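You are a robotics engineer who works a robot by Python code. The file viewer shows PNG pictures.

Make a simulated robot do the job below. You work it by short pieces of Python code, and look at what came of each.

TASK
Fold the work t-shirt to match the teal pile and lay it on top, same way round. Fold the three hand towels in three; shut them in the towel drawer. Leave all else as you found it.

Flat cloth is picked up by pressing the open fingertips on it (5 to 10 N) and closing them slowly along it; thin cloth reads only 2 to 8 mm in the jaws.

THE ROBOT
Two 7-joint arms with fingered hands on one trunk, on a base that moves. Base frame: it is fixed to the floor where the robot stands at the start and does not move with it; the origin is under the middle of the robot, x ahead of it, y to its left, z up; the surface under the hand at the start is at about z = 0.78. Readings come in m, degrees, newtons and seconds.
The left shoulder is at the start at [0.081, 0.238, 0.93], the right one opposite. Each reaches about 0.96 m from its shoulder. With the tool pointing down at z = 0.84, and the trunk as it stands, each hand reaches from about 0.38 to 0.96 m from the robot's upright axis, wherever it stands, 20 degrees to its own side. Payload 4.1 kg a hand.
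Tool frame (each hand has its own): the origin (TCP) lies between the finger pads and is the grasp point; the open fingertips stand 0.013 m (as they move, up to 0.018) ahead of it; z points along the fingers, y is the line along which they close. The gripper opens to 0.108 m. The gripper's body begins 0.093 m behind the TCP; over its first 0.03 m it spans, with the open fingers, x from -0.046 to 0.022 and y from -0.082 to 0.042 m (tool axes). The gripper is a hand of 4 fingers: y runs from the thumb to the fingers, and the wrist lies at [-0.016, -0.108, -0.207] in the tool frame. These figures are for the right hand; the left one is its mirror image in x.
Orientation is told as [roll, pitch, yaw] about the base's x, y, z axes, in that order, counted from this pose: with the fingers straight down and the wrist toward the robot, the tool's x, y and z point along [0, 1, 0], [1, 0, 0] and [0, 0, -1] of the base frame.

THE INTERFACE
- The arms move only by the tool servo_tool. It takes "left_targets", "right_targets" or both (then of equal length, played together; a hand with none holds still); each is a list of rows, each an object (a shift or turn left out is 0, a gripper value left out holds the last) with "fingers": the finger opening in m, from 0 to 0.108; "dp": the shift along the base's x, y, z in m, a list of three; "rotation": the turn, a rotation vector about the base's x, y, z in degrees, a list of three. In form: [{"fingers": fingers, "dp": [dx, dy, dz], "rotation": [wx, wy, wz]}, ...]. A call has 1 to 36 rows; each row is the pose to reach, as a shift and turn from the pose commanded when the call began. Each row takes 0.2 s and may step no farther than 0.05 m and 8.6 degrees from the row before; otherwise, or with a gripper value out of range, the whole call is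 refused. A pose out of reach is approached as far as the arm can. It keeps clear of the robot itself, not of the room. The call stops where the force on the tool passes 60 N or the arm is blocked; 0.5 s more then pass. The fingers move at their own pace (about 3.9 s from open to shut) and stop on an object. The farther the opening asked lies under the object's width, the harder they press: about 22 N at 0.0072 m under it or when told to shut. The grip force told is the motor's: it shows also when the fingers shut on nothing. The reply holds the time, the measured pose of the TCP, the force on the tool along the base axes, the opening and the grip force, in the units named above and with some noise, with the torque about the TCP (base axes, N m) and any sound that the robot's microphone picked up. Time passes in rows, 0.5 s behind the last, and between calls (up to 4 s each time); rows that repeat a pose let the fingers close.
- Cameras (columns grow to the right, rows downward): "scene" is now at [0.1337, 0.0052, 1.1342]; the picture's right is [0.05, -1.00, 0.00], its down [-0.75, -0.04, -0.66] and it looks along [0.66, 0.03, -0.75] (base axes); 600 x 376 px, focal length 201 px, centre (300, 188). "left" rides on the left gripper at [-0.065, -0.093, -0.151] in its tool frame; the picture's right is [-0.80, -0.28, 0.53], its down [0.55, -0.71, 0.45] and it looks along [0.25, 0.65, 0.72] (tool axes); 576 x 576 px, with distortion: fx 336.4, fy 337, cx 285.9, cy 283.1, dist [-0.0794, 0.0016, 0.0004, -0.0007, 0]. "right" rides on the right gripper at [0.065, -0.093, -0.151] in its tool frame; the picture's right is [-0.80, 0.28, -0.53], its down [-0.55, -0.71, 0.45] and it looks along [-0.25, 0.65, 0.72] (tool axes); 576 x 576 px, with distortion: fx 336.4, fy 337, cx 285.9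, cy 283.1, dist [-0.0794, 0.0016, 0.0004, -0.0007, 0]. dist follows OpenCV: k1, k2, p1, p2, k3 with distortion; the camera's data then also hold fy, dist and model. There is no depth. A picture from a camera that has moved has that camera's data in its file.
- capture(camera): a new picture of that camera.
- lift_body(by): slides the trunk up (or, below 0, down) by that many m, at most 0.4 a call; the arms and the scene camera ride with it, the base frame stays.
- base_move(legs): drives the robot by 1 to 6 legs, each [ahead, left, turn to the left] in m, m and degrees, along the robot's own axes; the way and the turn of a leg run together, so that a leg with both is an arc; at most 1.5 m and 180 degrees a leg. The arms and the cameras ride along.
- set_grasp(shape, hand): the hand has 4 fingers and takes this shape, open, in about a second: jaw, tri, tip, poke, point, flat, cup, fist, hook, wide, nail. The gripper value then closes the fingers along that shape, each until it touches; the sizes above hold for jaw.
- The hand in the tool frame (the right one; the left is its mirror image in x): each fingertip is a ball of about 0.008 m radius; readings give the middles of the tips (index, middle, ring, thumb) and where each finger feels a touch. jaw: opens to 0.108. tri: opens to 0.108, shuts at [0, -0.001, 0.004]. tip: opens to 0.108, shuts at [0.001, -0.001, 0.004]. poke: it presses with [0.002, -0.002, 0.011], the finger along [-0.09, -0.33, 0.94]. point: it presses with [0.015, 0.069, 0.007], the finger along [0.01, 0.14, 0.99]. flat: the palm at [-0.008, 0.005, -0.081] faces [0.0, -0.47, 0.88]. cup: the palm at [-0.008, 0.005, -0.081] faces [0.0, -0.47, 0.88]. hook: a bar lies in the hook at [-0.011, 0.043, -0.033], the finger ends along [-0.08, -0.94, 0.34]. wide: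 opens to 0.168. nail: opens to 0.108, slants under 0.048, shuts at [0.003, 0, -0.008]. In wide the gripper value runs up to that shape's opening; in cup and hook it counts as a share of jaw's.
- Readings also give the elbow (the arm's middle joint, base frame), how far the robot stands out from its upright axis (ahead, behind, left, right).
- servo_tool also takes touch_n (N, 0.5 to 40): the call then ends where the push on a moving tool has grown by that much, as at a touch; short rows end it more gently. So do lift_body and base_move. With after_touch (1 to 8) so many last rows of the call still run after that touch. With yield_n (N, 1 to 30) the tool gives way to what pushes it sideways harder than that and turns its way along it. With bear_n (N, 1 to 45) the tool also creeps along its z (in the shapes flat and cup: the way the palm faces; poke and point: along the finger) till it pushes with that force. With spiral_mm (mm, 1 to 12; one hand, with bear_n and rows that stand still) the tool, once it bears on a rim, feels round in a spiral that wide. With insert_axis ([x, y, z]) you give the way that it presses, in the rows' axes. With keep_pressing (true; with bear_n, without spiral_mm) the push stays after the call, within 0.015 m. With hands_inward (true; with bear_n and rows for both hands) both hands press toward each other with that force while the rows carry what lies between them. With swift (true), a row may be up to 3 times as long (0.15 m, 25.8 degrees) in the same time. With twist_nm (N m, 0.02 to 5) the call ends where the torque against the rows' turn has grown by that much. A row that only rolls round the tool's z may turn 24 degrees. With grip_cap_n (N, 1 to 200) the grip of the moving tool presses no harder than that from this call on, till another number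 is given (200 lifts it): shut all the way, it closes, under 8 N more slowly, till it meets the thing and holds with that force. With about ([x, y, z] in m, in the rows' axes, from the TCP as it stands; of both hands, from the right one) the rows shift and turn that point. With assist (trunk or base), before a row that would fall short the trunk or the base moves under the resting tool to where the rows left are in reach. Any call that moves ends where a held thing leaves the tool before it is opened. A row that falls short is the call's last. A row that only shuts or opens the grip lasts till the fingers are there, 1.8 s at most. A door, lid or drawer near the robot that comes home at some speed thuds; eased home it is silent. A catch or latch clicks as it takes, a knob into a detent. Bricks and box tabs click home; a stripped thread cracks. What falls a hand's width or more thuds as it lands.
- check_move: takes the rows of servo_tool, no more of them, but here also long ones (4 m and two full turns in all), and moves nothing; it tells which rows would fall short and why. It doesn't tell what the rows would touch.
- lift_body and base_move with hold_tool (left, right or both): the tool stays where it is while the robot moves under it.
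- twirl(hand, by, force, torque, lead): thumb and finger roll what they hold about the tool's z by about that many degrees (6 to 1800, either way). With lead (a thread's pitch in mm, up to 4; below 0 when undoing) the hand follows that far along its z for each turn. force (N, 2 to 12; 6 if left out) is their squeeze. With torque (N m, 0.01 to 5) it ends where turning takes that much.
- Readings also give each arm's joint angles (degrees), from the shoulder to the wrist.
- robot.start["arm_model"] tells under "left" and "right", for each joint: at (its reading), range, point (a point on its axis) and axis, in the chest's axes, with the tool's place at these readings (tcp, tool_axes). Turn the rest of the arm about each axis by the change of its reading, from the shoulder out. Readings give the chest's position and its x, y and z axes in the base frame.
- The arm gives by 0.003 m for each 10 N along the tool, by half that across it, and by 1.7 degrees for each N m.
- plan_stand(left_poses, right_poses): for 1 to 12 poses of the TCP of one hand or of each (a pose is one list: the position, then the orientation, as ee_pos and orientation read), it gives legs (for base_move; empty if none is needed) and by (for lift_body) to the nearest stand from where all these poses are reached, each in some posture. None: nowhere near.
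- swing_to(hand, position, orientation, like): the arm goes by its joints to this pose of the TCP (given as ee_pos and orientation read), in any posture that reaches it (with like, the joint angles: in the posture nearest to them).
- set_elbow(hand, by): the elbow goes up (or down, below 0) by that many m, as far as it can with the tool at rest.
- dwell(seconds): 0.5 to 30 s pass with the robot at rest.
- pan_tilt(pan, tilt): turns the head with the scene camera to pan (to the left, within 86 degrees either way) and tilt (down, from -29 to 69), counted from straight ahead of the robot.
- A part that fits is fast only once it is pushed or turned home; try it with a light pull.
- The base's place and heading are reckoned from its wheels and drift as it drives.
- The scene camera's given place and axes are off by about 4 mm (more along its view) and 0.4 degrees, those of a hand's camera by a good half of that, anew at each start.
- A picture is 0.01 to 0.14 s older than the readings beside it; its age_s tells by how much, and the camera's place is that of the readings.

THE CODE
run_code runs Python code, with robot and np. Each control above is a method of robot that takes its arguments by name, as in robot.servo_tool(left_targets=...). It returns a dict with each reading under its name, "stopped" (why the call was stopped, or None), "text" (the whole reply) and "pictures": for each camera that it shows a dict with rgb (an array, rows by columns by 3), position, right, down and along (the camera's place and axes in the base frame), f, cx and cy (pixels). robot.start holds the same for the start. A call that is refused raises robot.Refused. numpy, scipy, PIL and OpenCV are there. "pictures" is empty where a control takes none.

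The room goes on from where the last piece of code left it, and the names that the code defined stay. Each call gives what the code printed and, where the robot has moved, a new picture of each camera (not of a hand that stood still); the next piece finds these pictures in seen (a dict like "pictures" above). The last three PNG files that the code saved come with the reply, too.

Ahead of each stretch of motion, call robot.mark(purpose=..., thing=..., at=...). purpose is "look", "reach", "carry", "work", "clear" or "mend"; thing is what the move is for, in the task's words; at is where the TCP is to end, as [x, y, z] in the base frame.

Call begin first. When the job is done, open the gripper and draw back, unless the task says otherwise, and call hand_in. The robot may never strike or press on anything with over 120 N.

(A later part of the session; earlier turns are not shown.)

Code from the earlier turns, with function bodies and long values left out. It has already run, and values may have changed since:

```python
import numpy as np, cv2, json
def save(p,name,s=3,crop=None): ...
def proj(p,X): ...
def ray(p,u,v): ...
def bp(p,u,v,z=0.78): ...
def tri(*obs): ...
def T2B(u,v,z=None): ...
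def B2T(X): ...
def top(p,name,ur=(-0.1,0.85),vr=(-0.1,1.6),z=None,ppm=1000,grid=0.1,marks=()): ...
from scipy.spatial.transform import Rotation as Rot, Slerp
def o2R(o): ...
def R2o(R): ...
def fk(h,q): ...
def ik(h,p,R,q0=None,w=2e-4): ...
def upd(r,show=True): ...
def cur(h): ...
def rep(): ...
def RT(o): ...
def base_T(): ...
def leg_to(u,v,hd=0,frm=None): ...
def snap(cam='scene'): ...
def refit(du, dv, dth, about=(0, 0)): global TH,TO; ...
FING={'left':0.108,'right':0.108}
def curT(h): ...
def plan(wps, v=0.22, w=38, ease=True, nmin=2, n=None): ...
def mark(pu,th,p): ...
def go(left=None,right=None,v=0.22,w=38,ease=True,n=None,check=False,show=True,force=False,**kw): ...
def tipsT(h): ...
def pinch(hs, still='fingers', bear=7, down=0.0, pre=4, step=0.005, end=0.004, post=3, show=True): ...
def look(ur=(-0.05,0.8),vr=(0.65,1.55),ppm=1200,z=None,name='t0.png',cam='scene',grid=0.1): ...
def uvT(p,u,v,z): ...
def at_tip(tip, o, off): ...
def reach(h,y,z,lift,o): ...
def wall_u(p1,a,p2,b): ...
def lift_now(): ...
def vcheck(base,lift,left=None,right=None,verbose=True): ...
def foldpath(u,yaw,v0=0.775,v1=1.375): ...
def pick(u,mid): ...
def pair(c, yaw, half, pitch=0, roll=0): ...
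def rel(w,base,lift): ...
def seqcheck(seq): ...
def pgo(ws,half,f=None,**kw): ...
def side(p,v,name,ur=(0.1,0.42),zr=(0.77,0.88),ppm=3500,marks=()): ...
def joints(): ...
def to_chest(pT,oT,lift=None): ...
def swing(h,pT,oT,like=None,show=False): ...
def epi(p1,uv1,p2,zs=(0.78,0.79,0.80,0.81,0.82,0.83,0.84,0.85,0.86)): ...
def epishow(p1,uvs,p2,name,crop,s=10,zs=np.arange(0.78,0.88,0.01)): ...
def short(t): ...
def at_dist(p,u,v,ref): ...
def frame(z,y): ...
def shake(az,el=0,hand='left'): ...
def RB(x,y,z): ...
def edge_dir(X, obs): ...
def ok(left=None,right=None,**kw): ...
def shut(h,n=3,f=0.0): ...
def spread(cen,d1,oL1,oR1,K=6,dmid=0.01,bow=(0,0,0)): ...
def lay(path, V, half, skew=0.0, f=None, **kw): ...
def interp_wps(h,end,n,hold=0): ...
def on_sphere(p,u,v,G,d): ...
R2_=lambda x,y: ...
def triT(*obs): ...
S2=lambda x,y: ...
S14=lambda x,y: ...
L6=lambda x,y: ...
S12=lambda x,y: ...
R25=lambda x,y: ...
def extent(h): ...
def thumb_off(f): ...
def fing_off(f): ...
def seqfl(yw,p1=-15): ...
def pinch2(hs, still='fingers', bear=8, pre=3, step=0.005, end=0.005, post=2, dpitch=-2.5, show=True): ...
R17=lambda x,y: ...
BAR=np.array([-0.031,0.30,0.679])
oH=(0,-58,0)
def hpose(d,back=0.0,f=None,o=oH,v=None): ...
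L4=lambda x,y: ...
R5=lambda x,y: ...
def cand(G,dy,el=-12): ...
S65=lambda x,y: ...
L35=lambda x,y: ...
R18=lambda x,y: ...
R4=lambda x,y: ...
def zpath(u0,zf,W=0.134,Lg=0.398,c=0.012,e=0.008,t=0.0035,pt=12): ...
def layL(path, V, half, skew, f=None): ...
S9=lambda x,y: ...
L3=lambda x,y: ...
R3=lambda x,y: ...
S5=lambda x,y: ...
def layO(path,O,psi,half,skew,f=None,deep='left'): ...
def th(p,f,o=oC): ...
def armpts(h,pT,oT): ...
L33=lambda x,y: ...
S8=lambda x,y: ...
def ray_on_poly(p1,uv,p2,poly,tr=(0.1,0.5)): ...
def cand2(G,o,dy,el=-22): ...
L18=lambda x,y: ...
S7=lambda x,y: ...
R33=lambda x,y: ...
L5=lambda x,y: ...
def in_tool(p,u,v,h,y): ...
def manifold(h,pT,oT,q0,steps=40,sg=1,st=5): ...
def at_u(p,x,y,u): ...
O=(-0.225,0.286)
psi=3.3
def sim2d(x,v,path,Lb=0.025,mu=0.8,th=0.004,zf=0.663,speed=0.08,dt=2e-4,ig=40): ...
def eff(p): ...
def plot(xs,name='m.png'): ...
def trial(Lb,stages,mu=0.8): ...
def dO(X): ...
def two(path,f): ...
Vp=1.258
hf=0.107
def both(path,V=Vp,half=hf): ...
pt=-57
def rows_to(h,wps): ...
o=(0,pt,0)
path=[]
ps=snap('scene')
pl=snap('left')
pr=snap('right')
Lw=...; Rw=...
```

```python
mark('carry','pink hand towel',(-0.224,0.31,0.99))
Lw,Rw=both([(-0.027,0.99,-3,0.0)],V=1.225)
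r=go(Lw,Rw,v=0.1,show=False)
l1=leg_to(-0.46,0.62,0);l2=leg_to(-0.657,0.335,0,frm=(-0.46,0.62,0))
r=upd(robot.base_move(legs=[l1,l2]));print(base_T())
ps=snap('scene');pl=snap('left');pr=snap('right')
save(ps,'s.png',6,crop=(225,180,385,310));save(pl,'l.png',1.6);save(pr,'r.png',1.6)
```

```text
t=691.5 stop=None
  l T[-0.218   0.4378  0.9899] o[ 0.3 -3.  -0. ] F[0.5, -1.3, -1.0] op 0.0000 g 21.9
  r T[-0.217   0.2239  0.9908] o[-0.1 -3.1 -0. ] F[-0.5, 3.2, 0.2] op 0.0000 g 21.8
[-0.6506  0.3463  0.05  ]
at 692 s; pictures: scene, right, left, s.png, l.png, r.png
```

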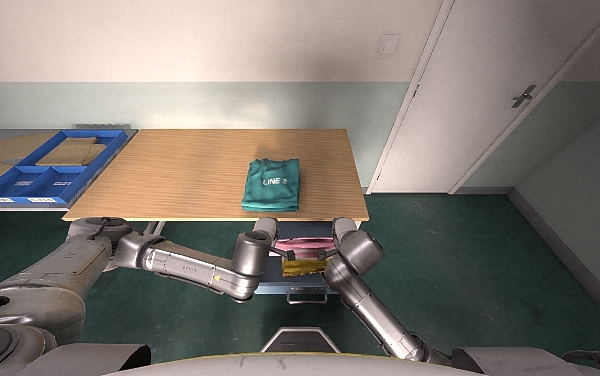

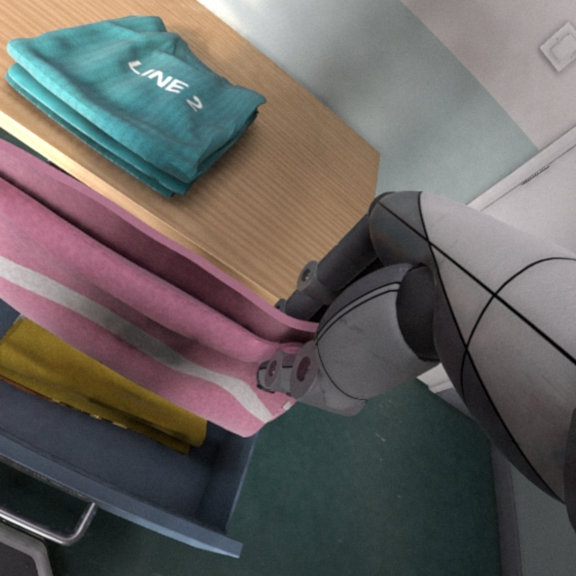

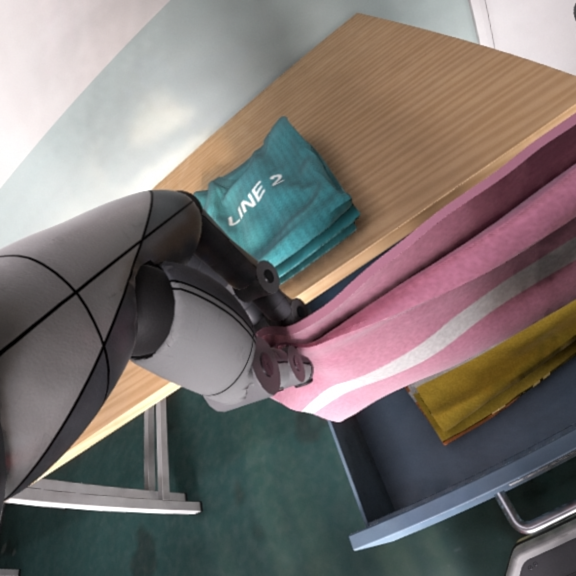

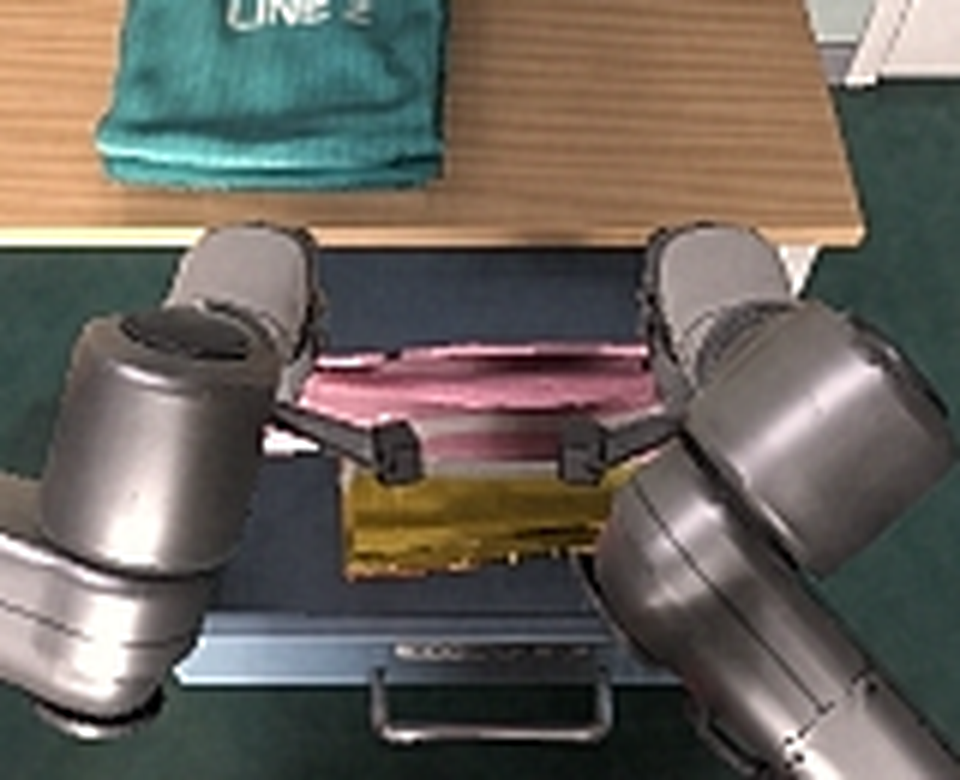

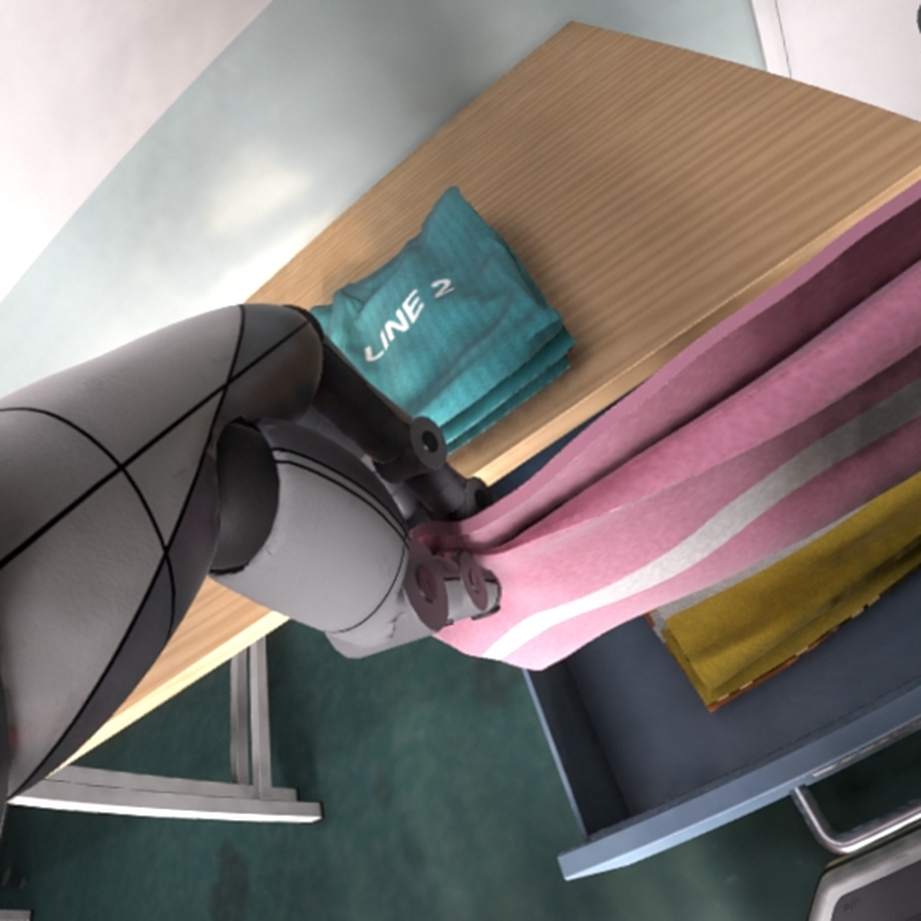

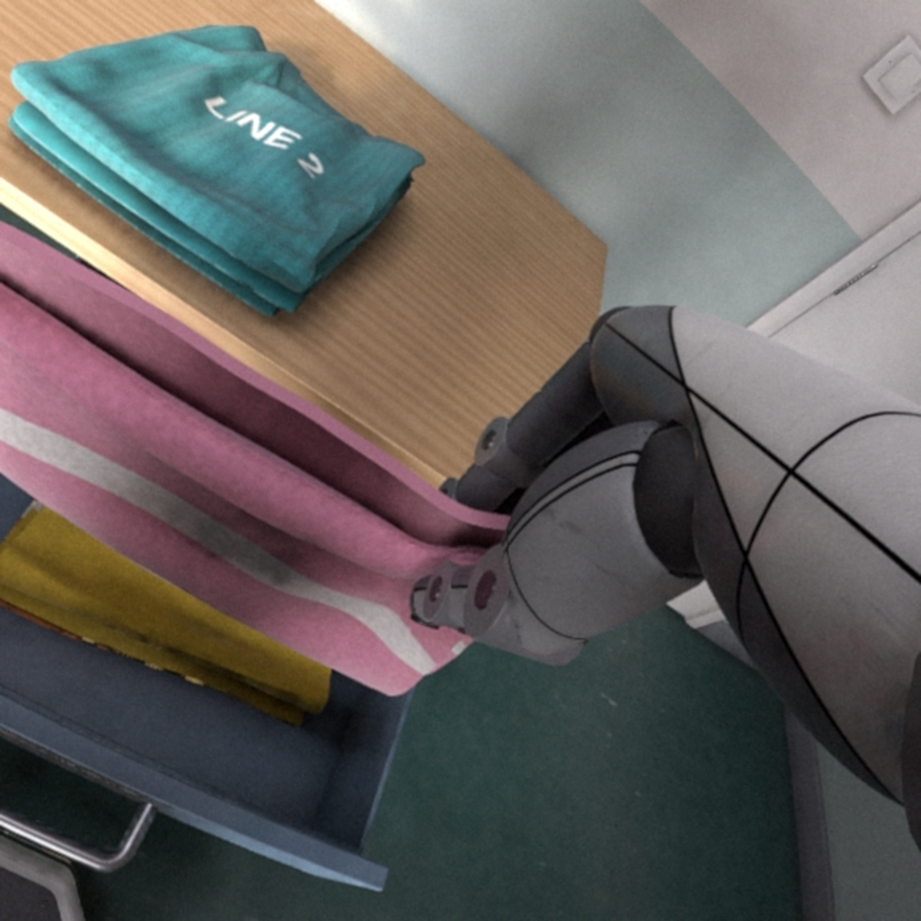

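```python
mark('carry','pink hand towel',(-0.218,0.33,0.86))
r=upd(robot.lift_body(by=-0.13));print(lift_now())
ps=snap('scene');pl=snap('left');pr=snap('right')
save(ps,'s.png',6,crop=(225,180,385,310));save(pl,'l.png',1.6);save(pr,'r.png',1.6)
```

```text
t=693.9 stop=None
  l T[-0.2186  0.4376  0.8607] o[ 0.3 -3.1  0. ] F[1.0, -3.9, -0.8] op 0.0000 g 21.6
  r T[-0.2166  0.2247  0.8621] o[-0.1 -3.2 -0.3] F[-1.7, 2.5, -0.9] op 0.0000 g 22.3
0.3661
at 694 s; pictures: scene, right, left, s.png, l.png, r.png
```

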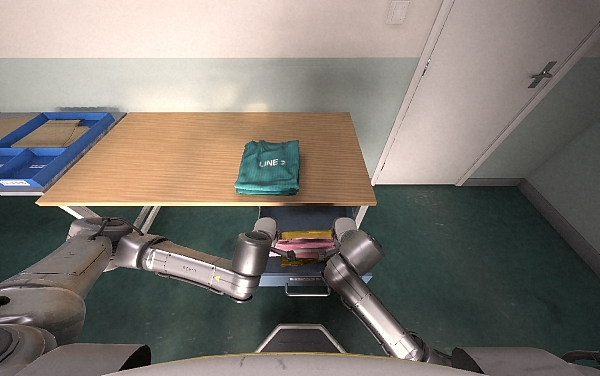

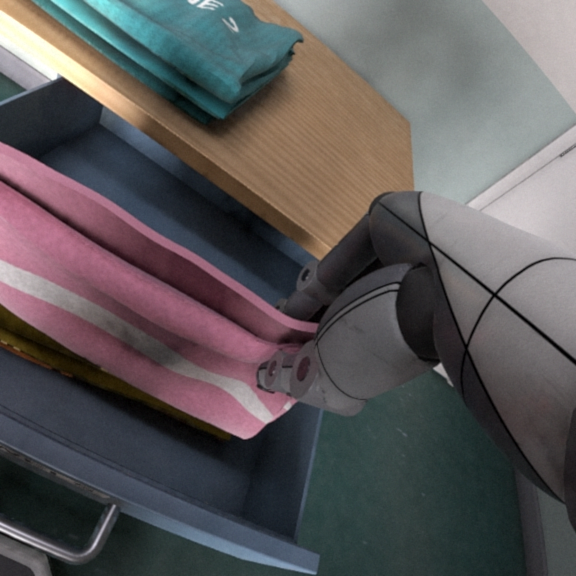

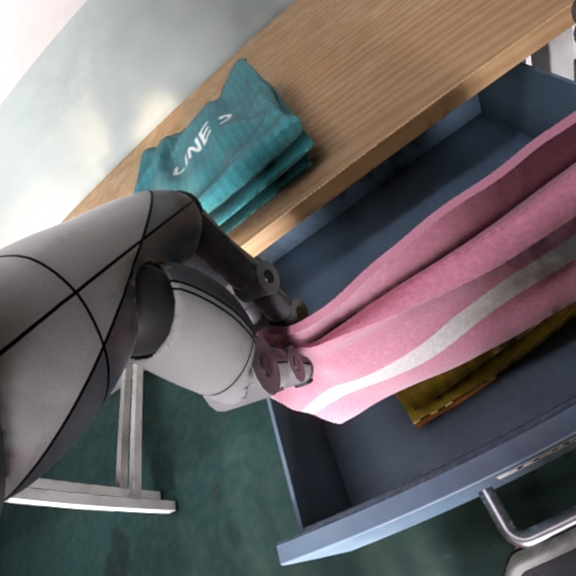

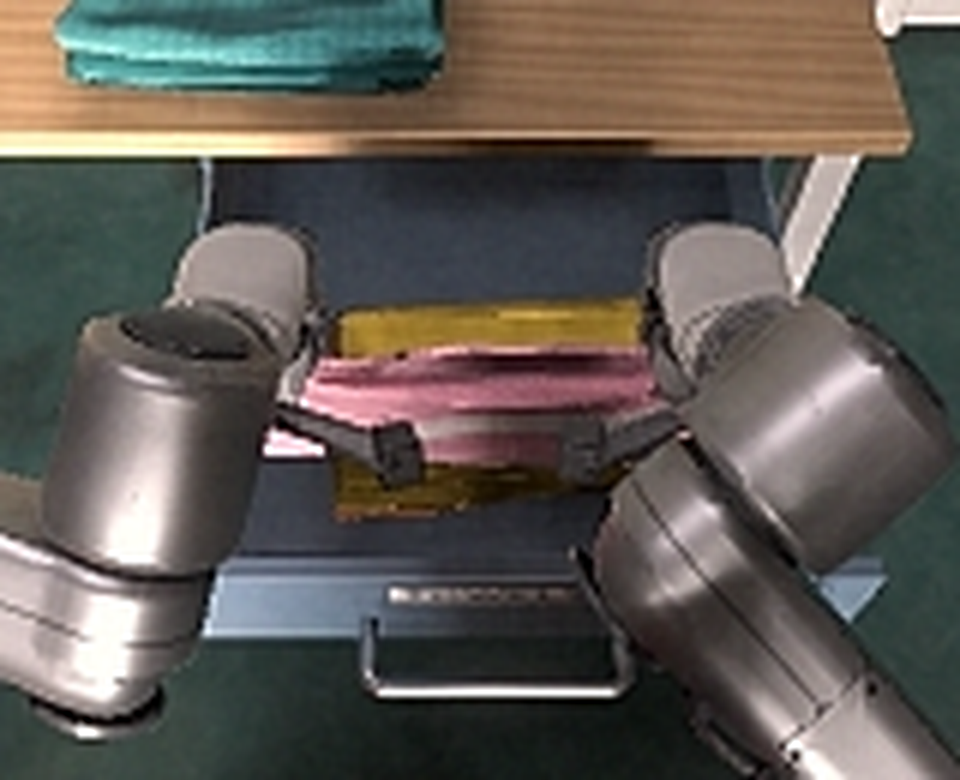

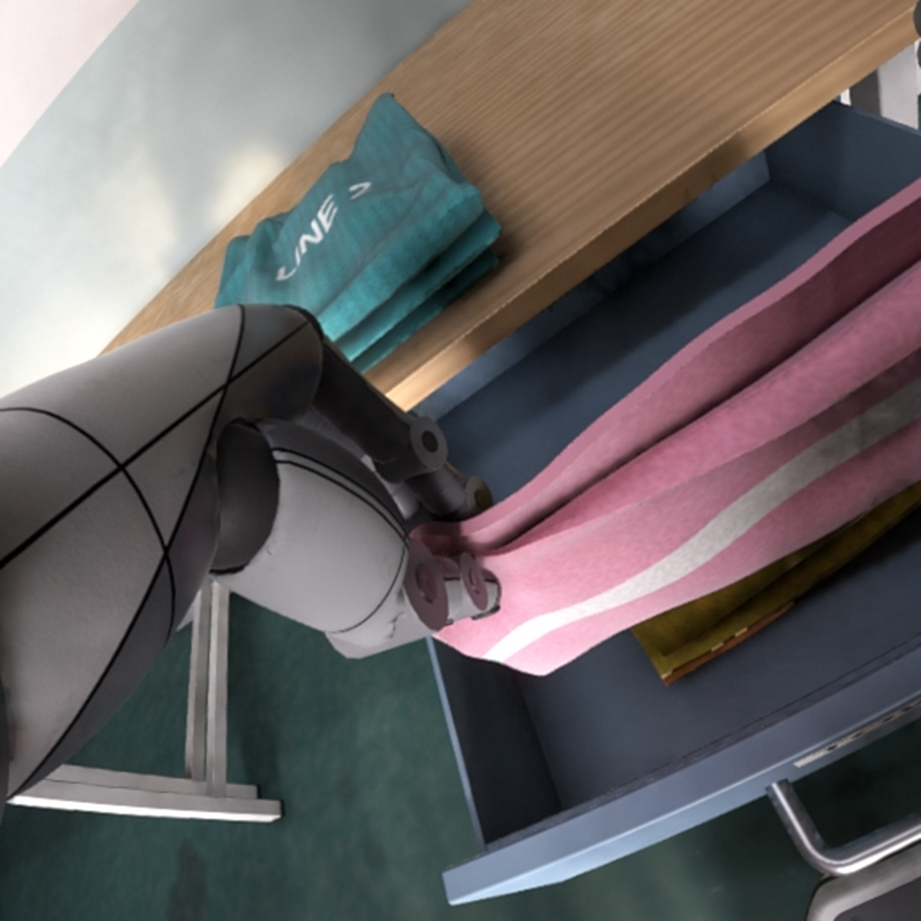

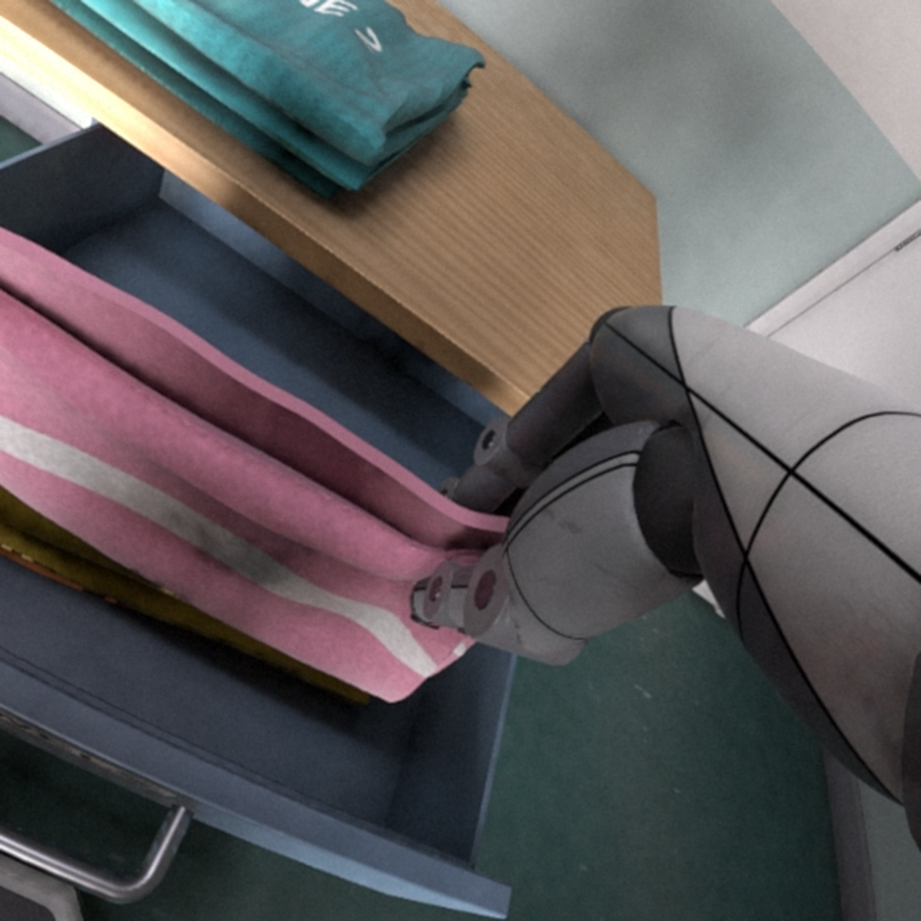

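```python
S6=lambda x,y:(225+x/6,180+y/6)
print('stack nearL',triT((ps,*S6(336,519)),(pl,667/1.6,684/1.6)))
print('nearR',B2T(bp(pr,368/1.6,704/1.6,0.655)).round(3),'nearL',B2T(bp(pl,663/1.6,678/1.6,0.657)).round(3))
print('far',[B2T(bp(ps,*S6(x,y),0.672)).round(3) for x,y in((338,312),(640,298))])
print('pink L',triT((ps,*S6(255,455)),(pl,545/1.6,675/1.6)))
print('pink R',[B2T(bp(pr,395/1.6,702/1.6,z)).round(3) for z in (0.74,0.75,0.76)],'L',[B2T(bp(pl,545/1.6,675/1.6,z)).round(3) for z in (0.74,0.75,0.76)])
print('mid',ray_on_poly(ps,S6(480,464),pl,[(x/1.6,y/1.6) for x,y in((545,675),(630,628),(720,588),(820,540),(920,482))],(0.6,1.0)))
print('bar',[B2T(bp(ps,*S6(x,y),0.678)).round(3) for x,y in((385,692),(615,692))],B2T(bp(pl,850/1.6,864/1.6,0.678)).round(3),B2T(bp(pr,115/1.6,890/1.6,0.678)).round(3))
print('front corners',B2T(bp(pl,450/1.6,905/1.6,0.756)).round(3),B2T(bp(pr,507/1.6,917/1.6,0.756)).round(3))
print('table edge',B2T(bp(pl,400/1.6,385/1.6,0.78)).round(3),B2T(bp(pr,520/1.6,385/1.6,0.78)).round(3),B2T(bp(ps,*S6(912,131),0.78)).round(3))
```

```text
stack nearL (array([-0.2288,  0.4262,  0.6446]), array([0.0029, 0.0029]))
nearR [-0.205  0.157  0.655] nearL [-0.226  0.427  0.657]
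far [array([-0.087,  0.429,  0.672]), array([-0.075,  0.2  ,  0.672])]
pink L (array([-0.2174,  0.4713,  0.7282]), array([0.0007, 0.0007]))
pink R [array([-0.225,  0.175,  0.74 ]), array([-0.229,  0.179,  0.75 ]), array([-0.232,  0.184,  0.76 ])] L [array([-0.221,  0.467,  0.74 ]), array([-0.225,  0.464,  0.75 ]), array([-0.228,  0.46 ,  0.76 ])]
mid (np.float64(0.001382249025133029), np.float64(0.8489999999999726), array([-0.2157,  0.3248,  0.7056]))
bar [array([-0.346,  0.385,  0.678]), array([-0.347,  0.244,  0.678])] [-0.341  0.386  0.678] [-0.34   0.25   0.678]
front corners [-0.301  0.543  0.756] [-0.298  0.093  0.756]
table edge [0.003 0.479 0.78 ] [0.012 0.176 0.78 ] [0.003 0.005 0.78 ]
at 694 s; pictures: none, as the robot has not moved
```

```python
O3=(-0.2255,0.295);psi=3.6
path=[(0.010,0.825,1,0),(0.014,0.795,4,0),(0.040,0.773,8,0),(0.075,0.741,11,0),(0.10,0.714,13,0),(0.114,0.698,14,0)]
Lw,Rw=layO(path,O3,psi,hf,0)
mark('carry','pink hand towel',(O3[0]+0.114,O3[1]+0.007,0.698))
r=go(Lw,Rw,v=0.06)
ps=snap('scene');pl=snap('left');pr=snap('right')
save(ps,'s.png',7,crop=(245,190,375,300));save(pl,'l.png',1.6);save(pr,'r.png',1.6)
```

```text
t=698.9 stop=None
  l T[-0.1179  0.4083  0.6978] o[ 0.1 14.3  3.7] F[1.0, -3.3, 0.5] op 0.0000 g 22.1
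  r T[-0.1059  0.1955  0.6968] o[ 0.1 14.1  3.9] F[-1.5, 3.2, -0.9] op 0.0000 g 22.6
  left joints allow a turn about the tool's z of: [130.0, -50.0]
  right joints allow a turn about the tool's z of: [30.0, -130.0]
at 699 s; pictures: scene, right, left, s.png, l.png, r.png
```

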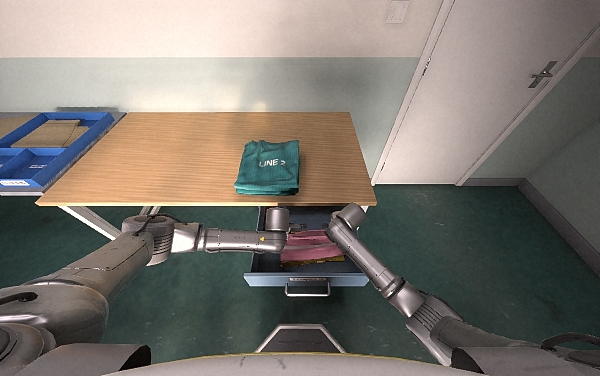

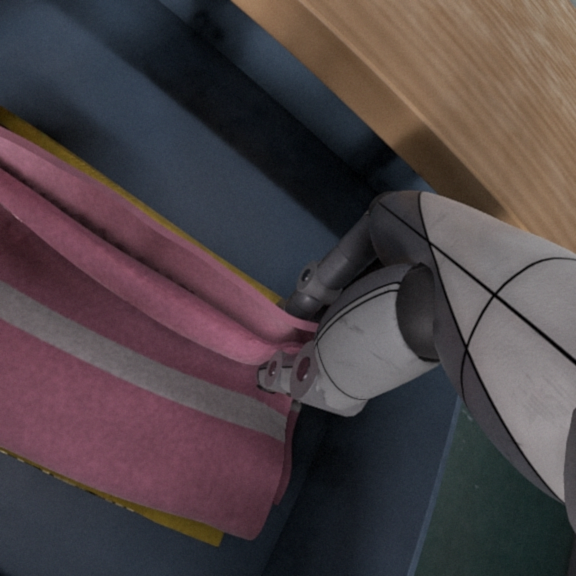

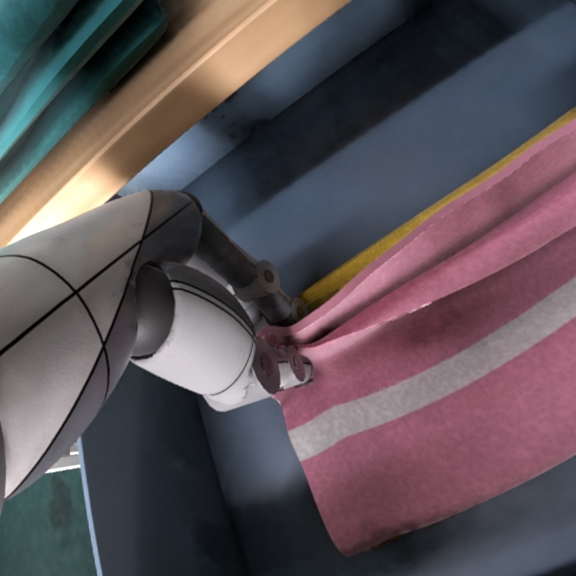

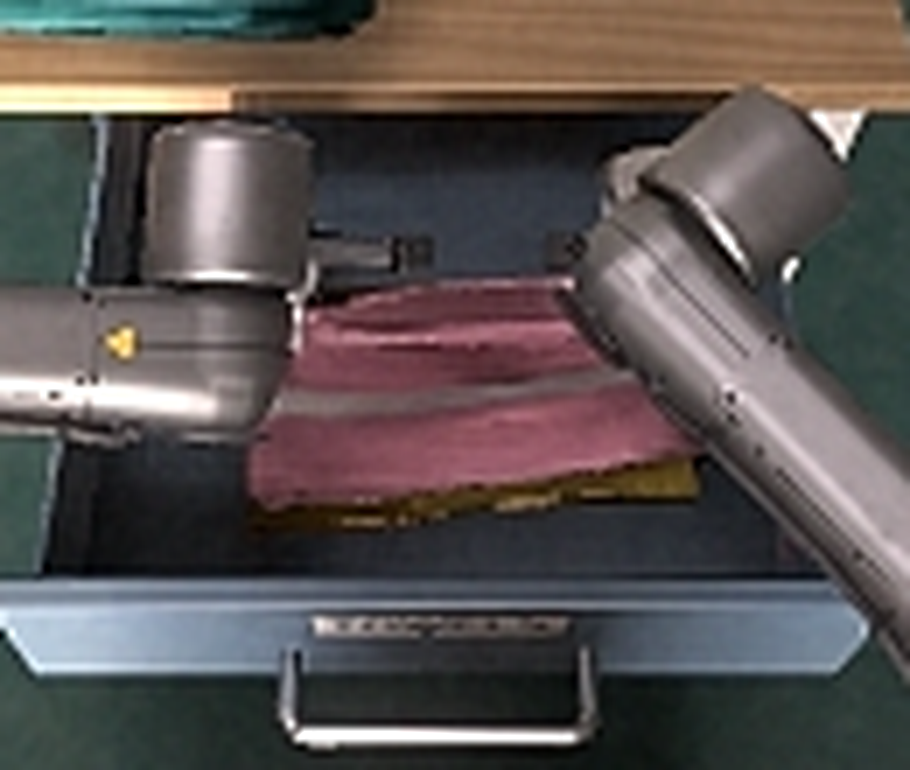

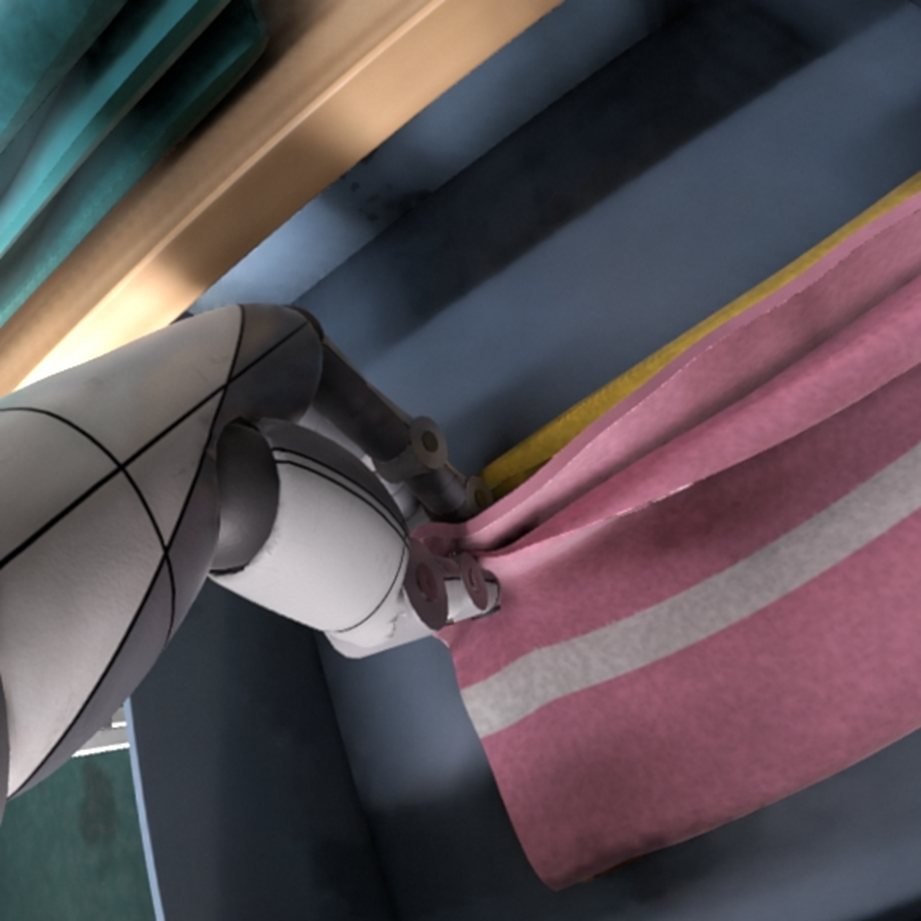

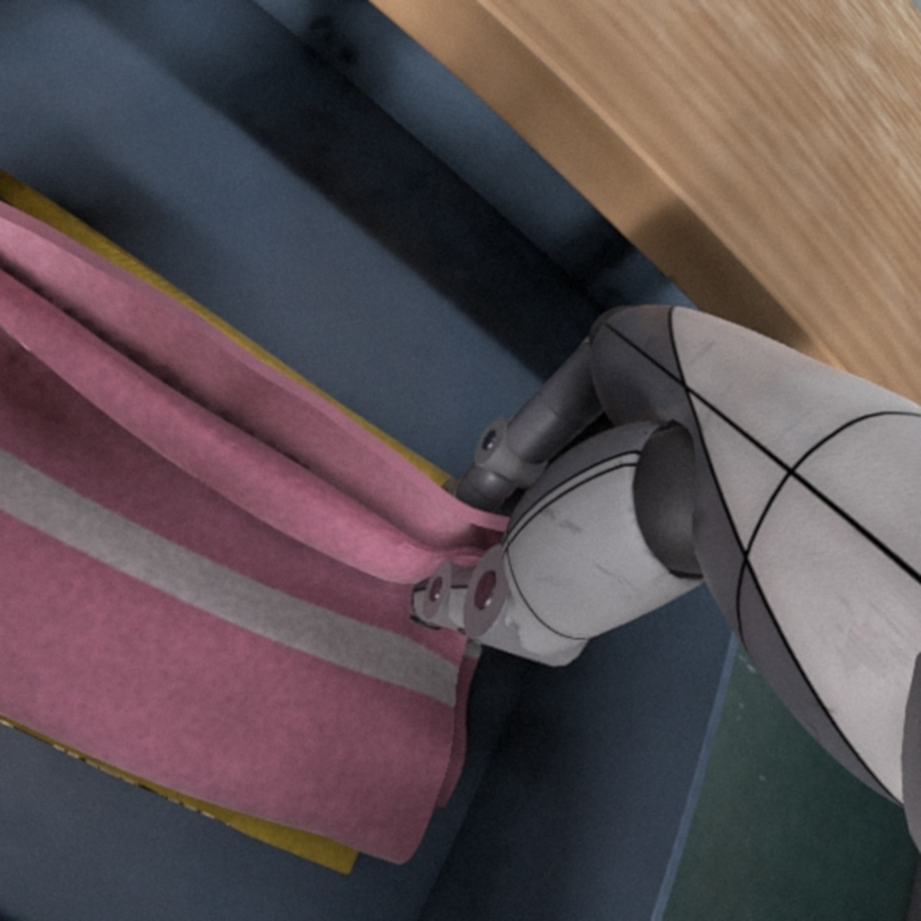

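```python
def two(path,f): return layO(path,O3,psi,hf,0,f)
b=two([(0.118,0.696,14,0),(0.122,0.698,14,0)],0.034)
mark('clear','pink hand towel',(O3[0]+0.122,O3[1],0.70))
r=go(*b,n=7,ease=False,show=False)
print(r['left_opening'],r['right_opening'],r['left_force'] if 'left_force' in r else '')
c=two([(0.127,0.725,12,0),(0.118,0.77,8,0),(0.08,0.84,-5,0)],0.036)
mark('clear','pink hand towel',(O3[0]+0.08,O3[1],0.84))
r=go(*c,v=0.08)
ps=snap('scene');pl=snap('left');pr=snap('right')
save(ps,'s.png',7,crop=(245,190,375,300));save(pl,'l.png',1.6);save(pr,'r.png',1.6)
```

```text
0.0353 0.0353 
t=703.6 stop=None
  l T[-0.152   0.4068  0.8401] o[-0.2 -5.   3.9] F[0.2, 1.3, -0.5] op 0.0374 g 0.0
  r T[-0.1391  0.1936  0.8403] o[-0.1 -5.1  3.3] F[1.4, 0.6, -1.1] op 0.0370 g 0.1
  left joints allow a turn about the tool's z of: [270.0, -30.0]
  right joints allow a turn about the tool's z of: [30.0, -310.0]
at 704 s; pictures: scene, right, left, s.png, l.png, r.png
```

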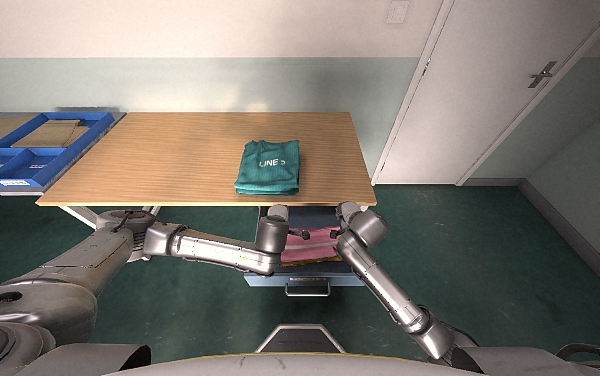

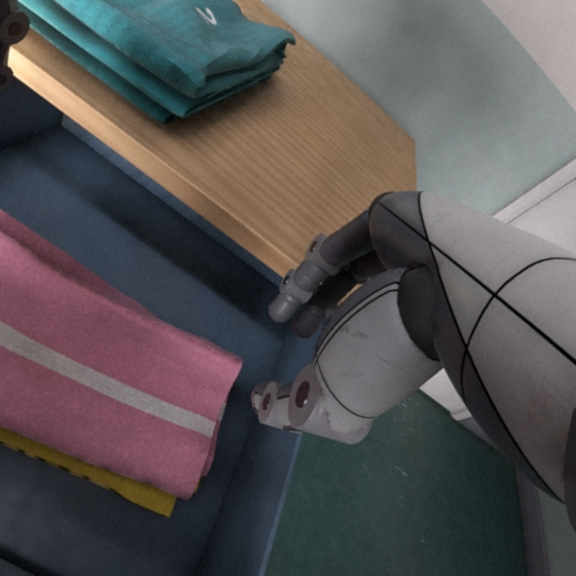

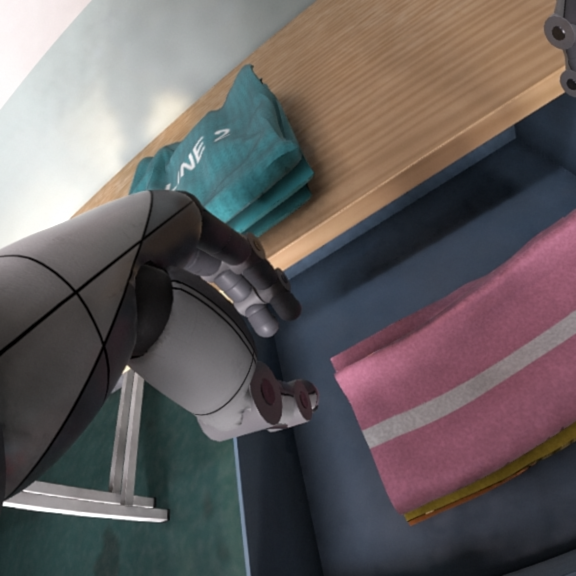

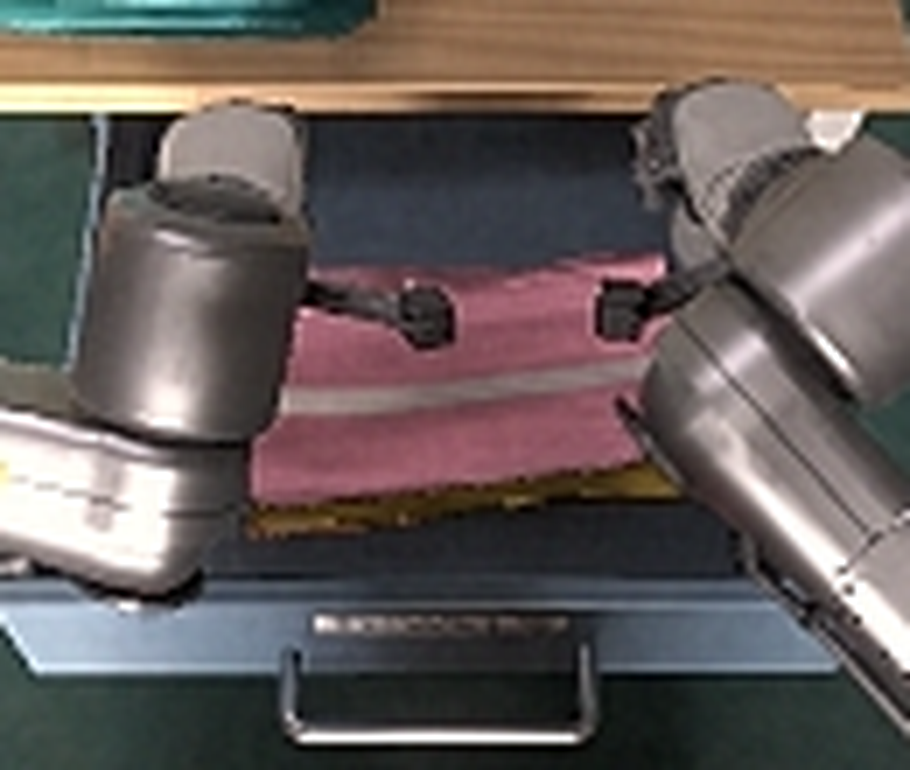

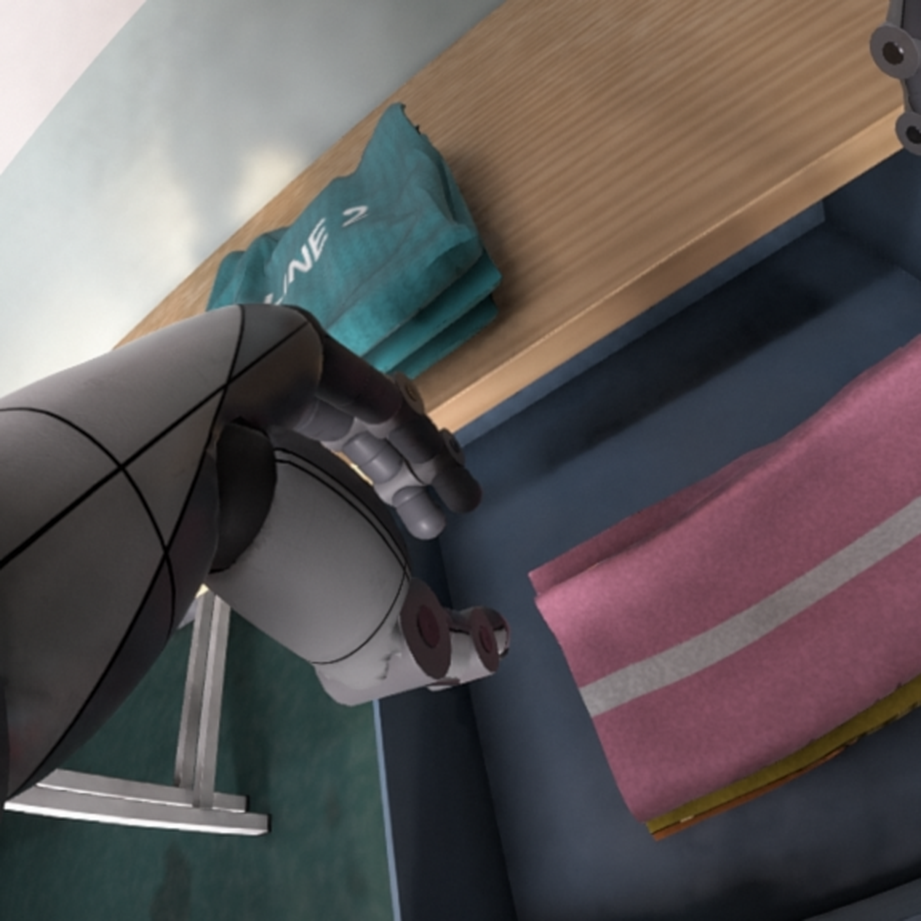

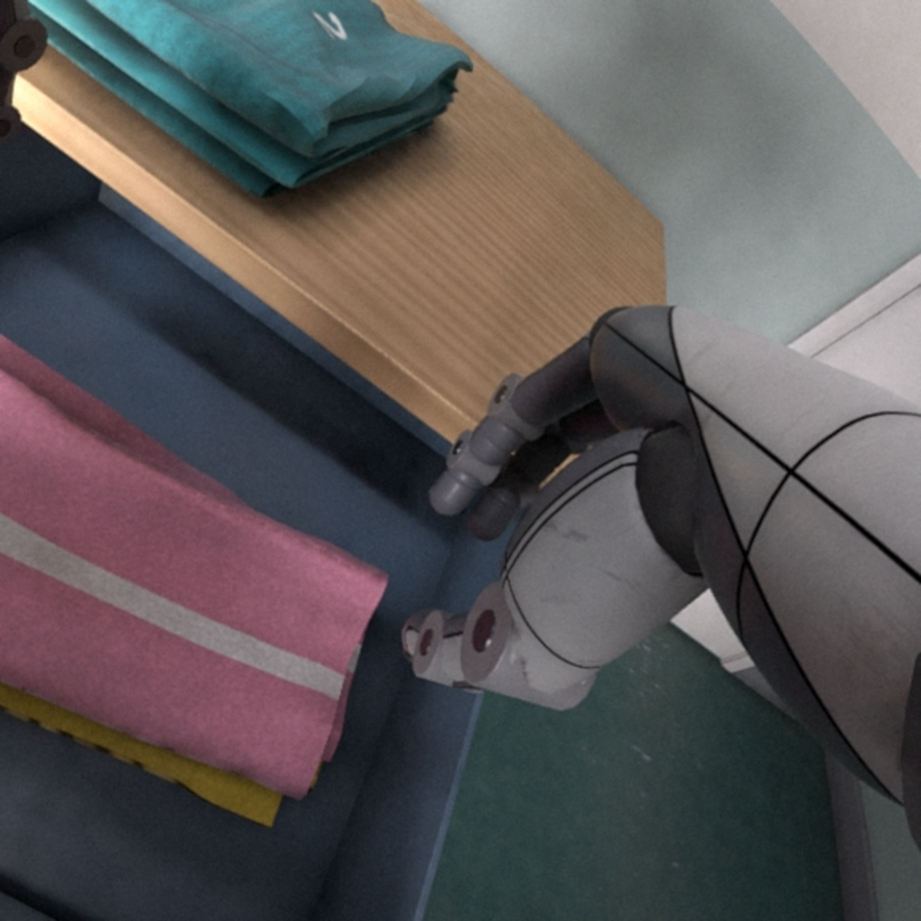

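```python
print('pink nearL',triT((ps,245+252/7,190+503/7),(pl,643/1.6,822/1.6)),'stripe',ray_on_poly(ps,(245+450/7,190+392/7),pr,[(x/1.6,y/1.6) for x,y in((0,535),(100,585),(220,642),(340,686))],(0.7,1.1)))
c4=[B2T(bp(p,x/1.6,y/1.6,0.68)) for p,x,y in((pl,643,822),(pl,529,574),(pr,388,576),(pr,302,798))];print(np.round(c4,3))
d0=0.309
oL=(0,-15,0)
Rw=[((-0.27,0.24,0.85),(0,-28,0),0.034),((-0.352,0.29,0.785),(0,-48,0),0.034),hpose(d0,0.032,0.034),hpose(d0,0.0,0.034)]
Lw=[((-0.19,0.52,0.88),(0,-10,0),0.05),((-0.21,0.60,0.90),oL,0.07),((-0.215,0.62,0.905),oL,0.085),((-0.22,0.63,0.905),oL,0.09)]
print(Rw)
go(Lw,Rw,v=0.16,check=True)
go(Lw+[Lw[-1]]*2,Rw+[hpose(0.15),hpose(-0.005)],v=0.3,check=True)
```

```text
pink nearL (array([-0.2239,  0.4222,  0.6807]), array([0.0009, 0.0009])) stripe (np.float64(0.0016209130315076325), np.float64(0.9239999999999753), array([-0.1452,  0.3034,  0.6534]))
[[-0.223  0.423  0.68 ]
 [-0.071  0.441  0.68 ]
 [-0.055  0.165  0.68 ]
 [-0.192  0.157  0.68 ]]
[((-0.27, 0.24, 0.85), (0, -28, 0), 0.034), ((-0.352, 0.29, 0.785), (0, -48, 0), 0.034), ((np.float64(-0.3612012024039106), np.float64(0.305), np.float64(0.6912479816058301)), (0, -58, 0), 0.034), ((np.float64(-0.334063663326905), np.float64(0.305), np.float64(0.6742905651503676)), (0, -58, 0), 0.034)]
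14 every row is in reach
20 every row is in reach
at 704 s; pictures: scene
```

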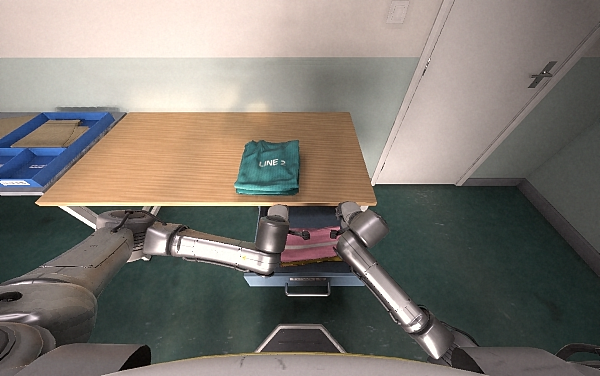

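```python
mark('reach','towel drawer',hpose(d0)[0])
r=go(Lw,Rw,v=0.15,show=True);print(tipsT('right'))
ps=snap('scene');pr=snap('right')
save(ps,'s.png',7,crop=(235,190,385,320));save(pr,'r.png',1.6)
```

```text
t=707.8 stop=None
  l T[-0.2202  0.6302  0.9047] o[ -0.3 -14.9  -0.1] F[-0.2, 1.1, 0.4] op 0.0908 g 0.1
  r T[-0.334   0.3053  0.6741] o[  0.1 -58.1   0. ] F[1.1, -2.4, -0.2] op 0.0361 g 0.1
  left joints allow a turn about the tool's z of: [330.0, -50.0]
  right joints allow a turn about the tool's z of: [40.0, -140.0]
[[-0.3169  0.3144  0.6935]
 [-0.3168  0.2953  0.6933]
 [-0.3203  0.2777  0.6965]
 [-0.345   0.3034  0.6503]]
at 708 s; pictures: scene, right, left, s.png, r.png
```

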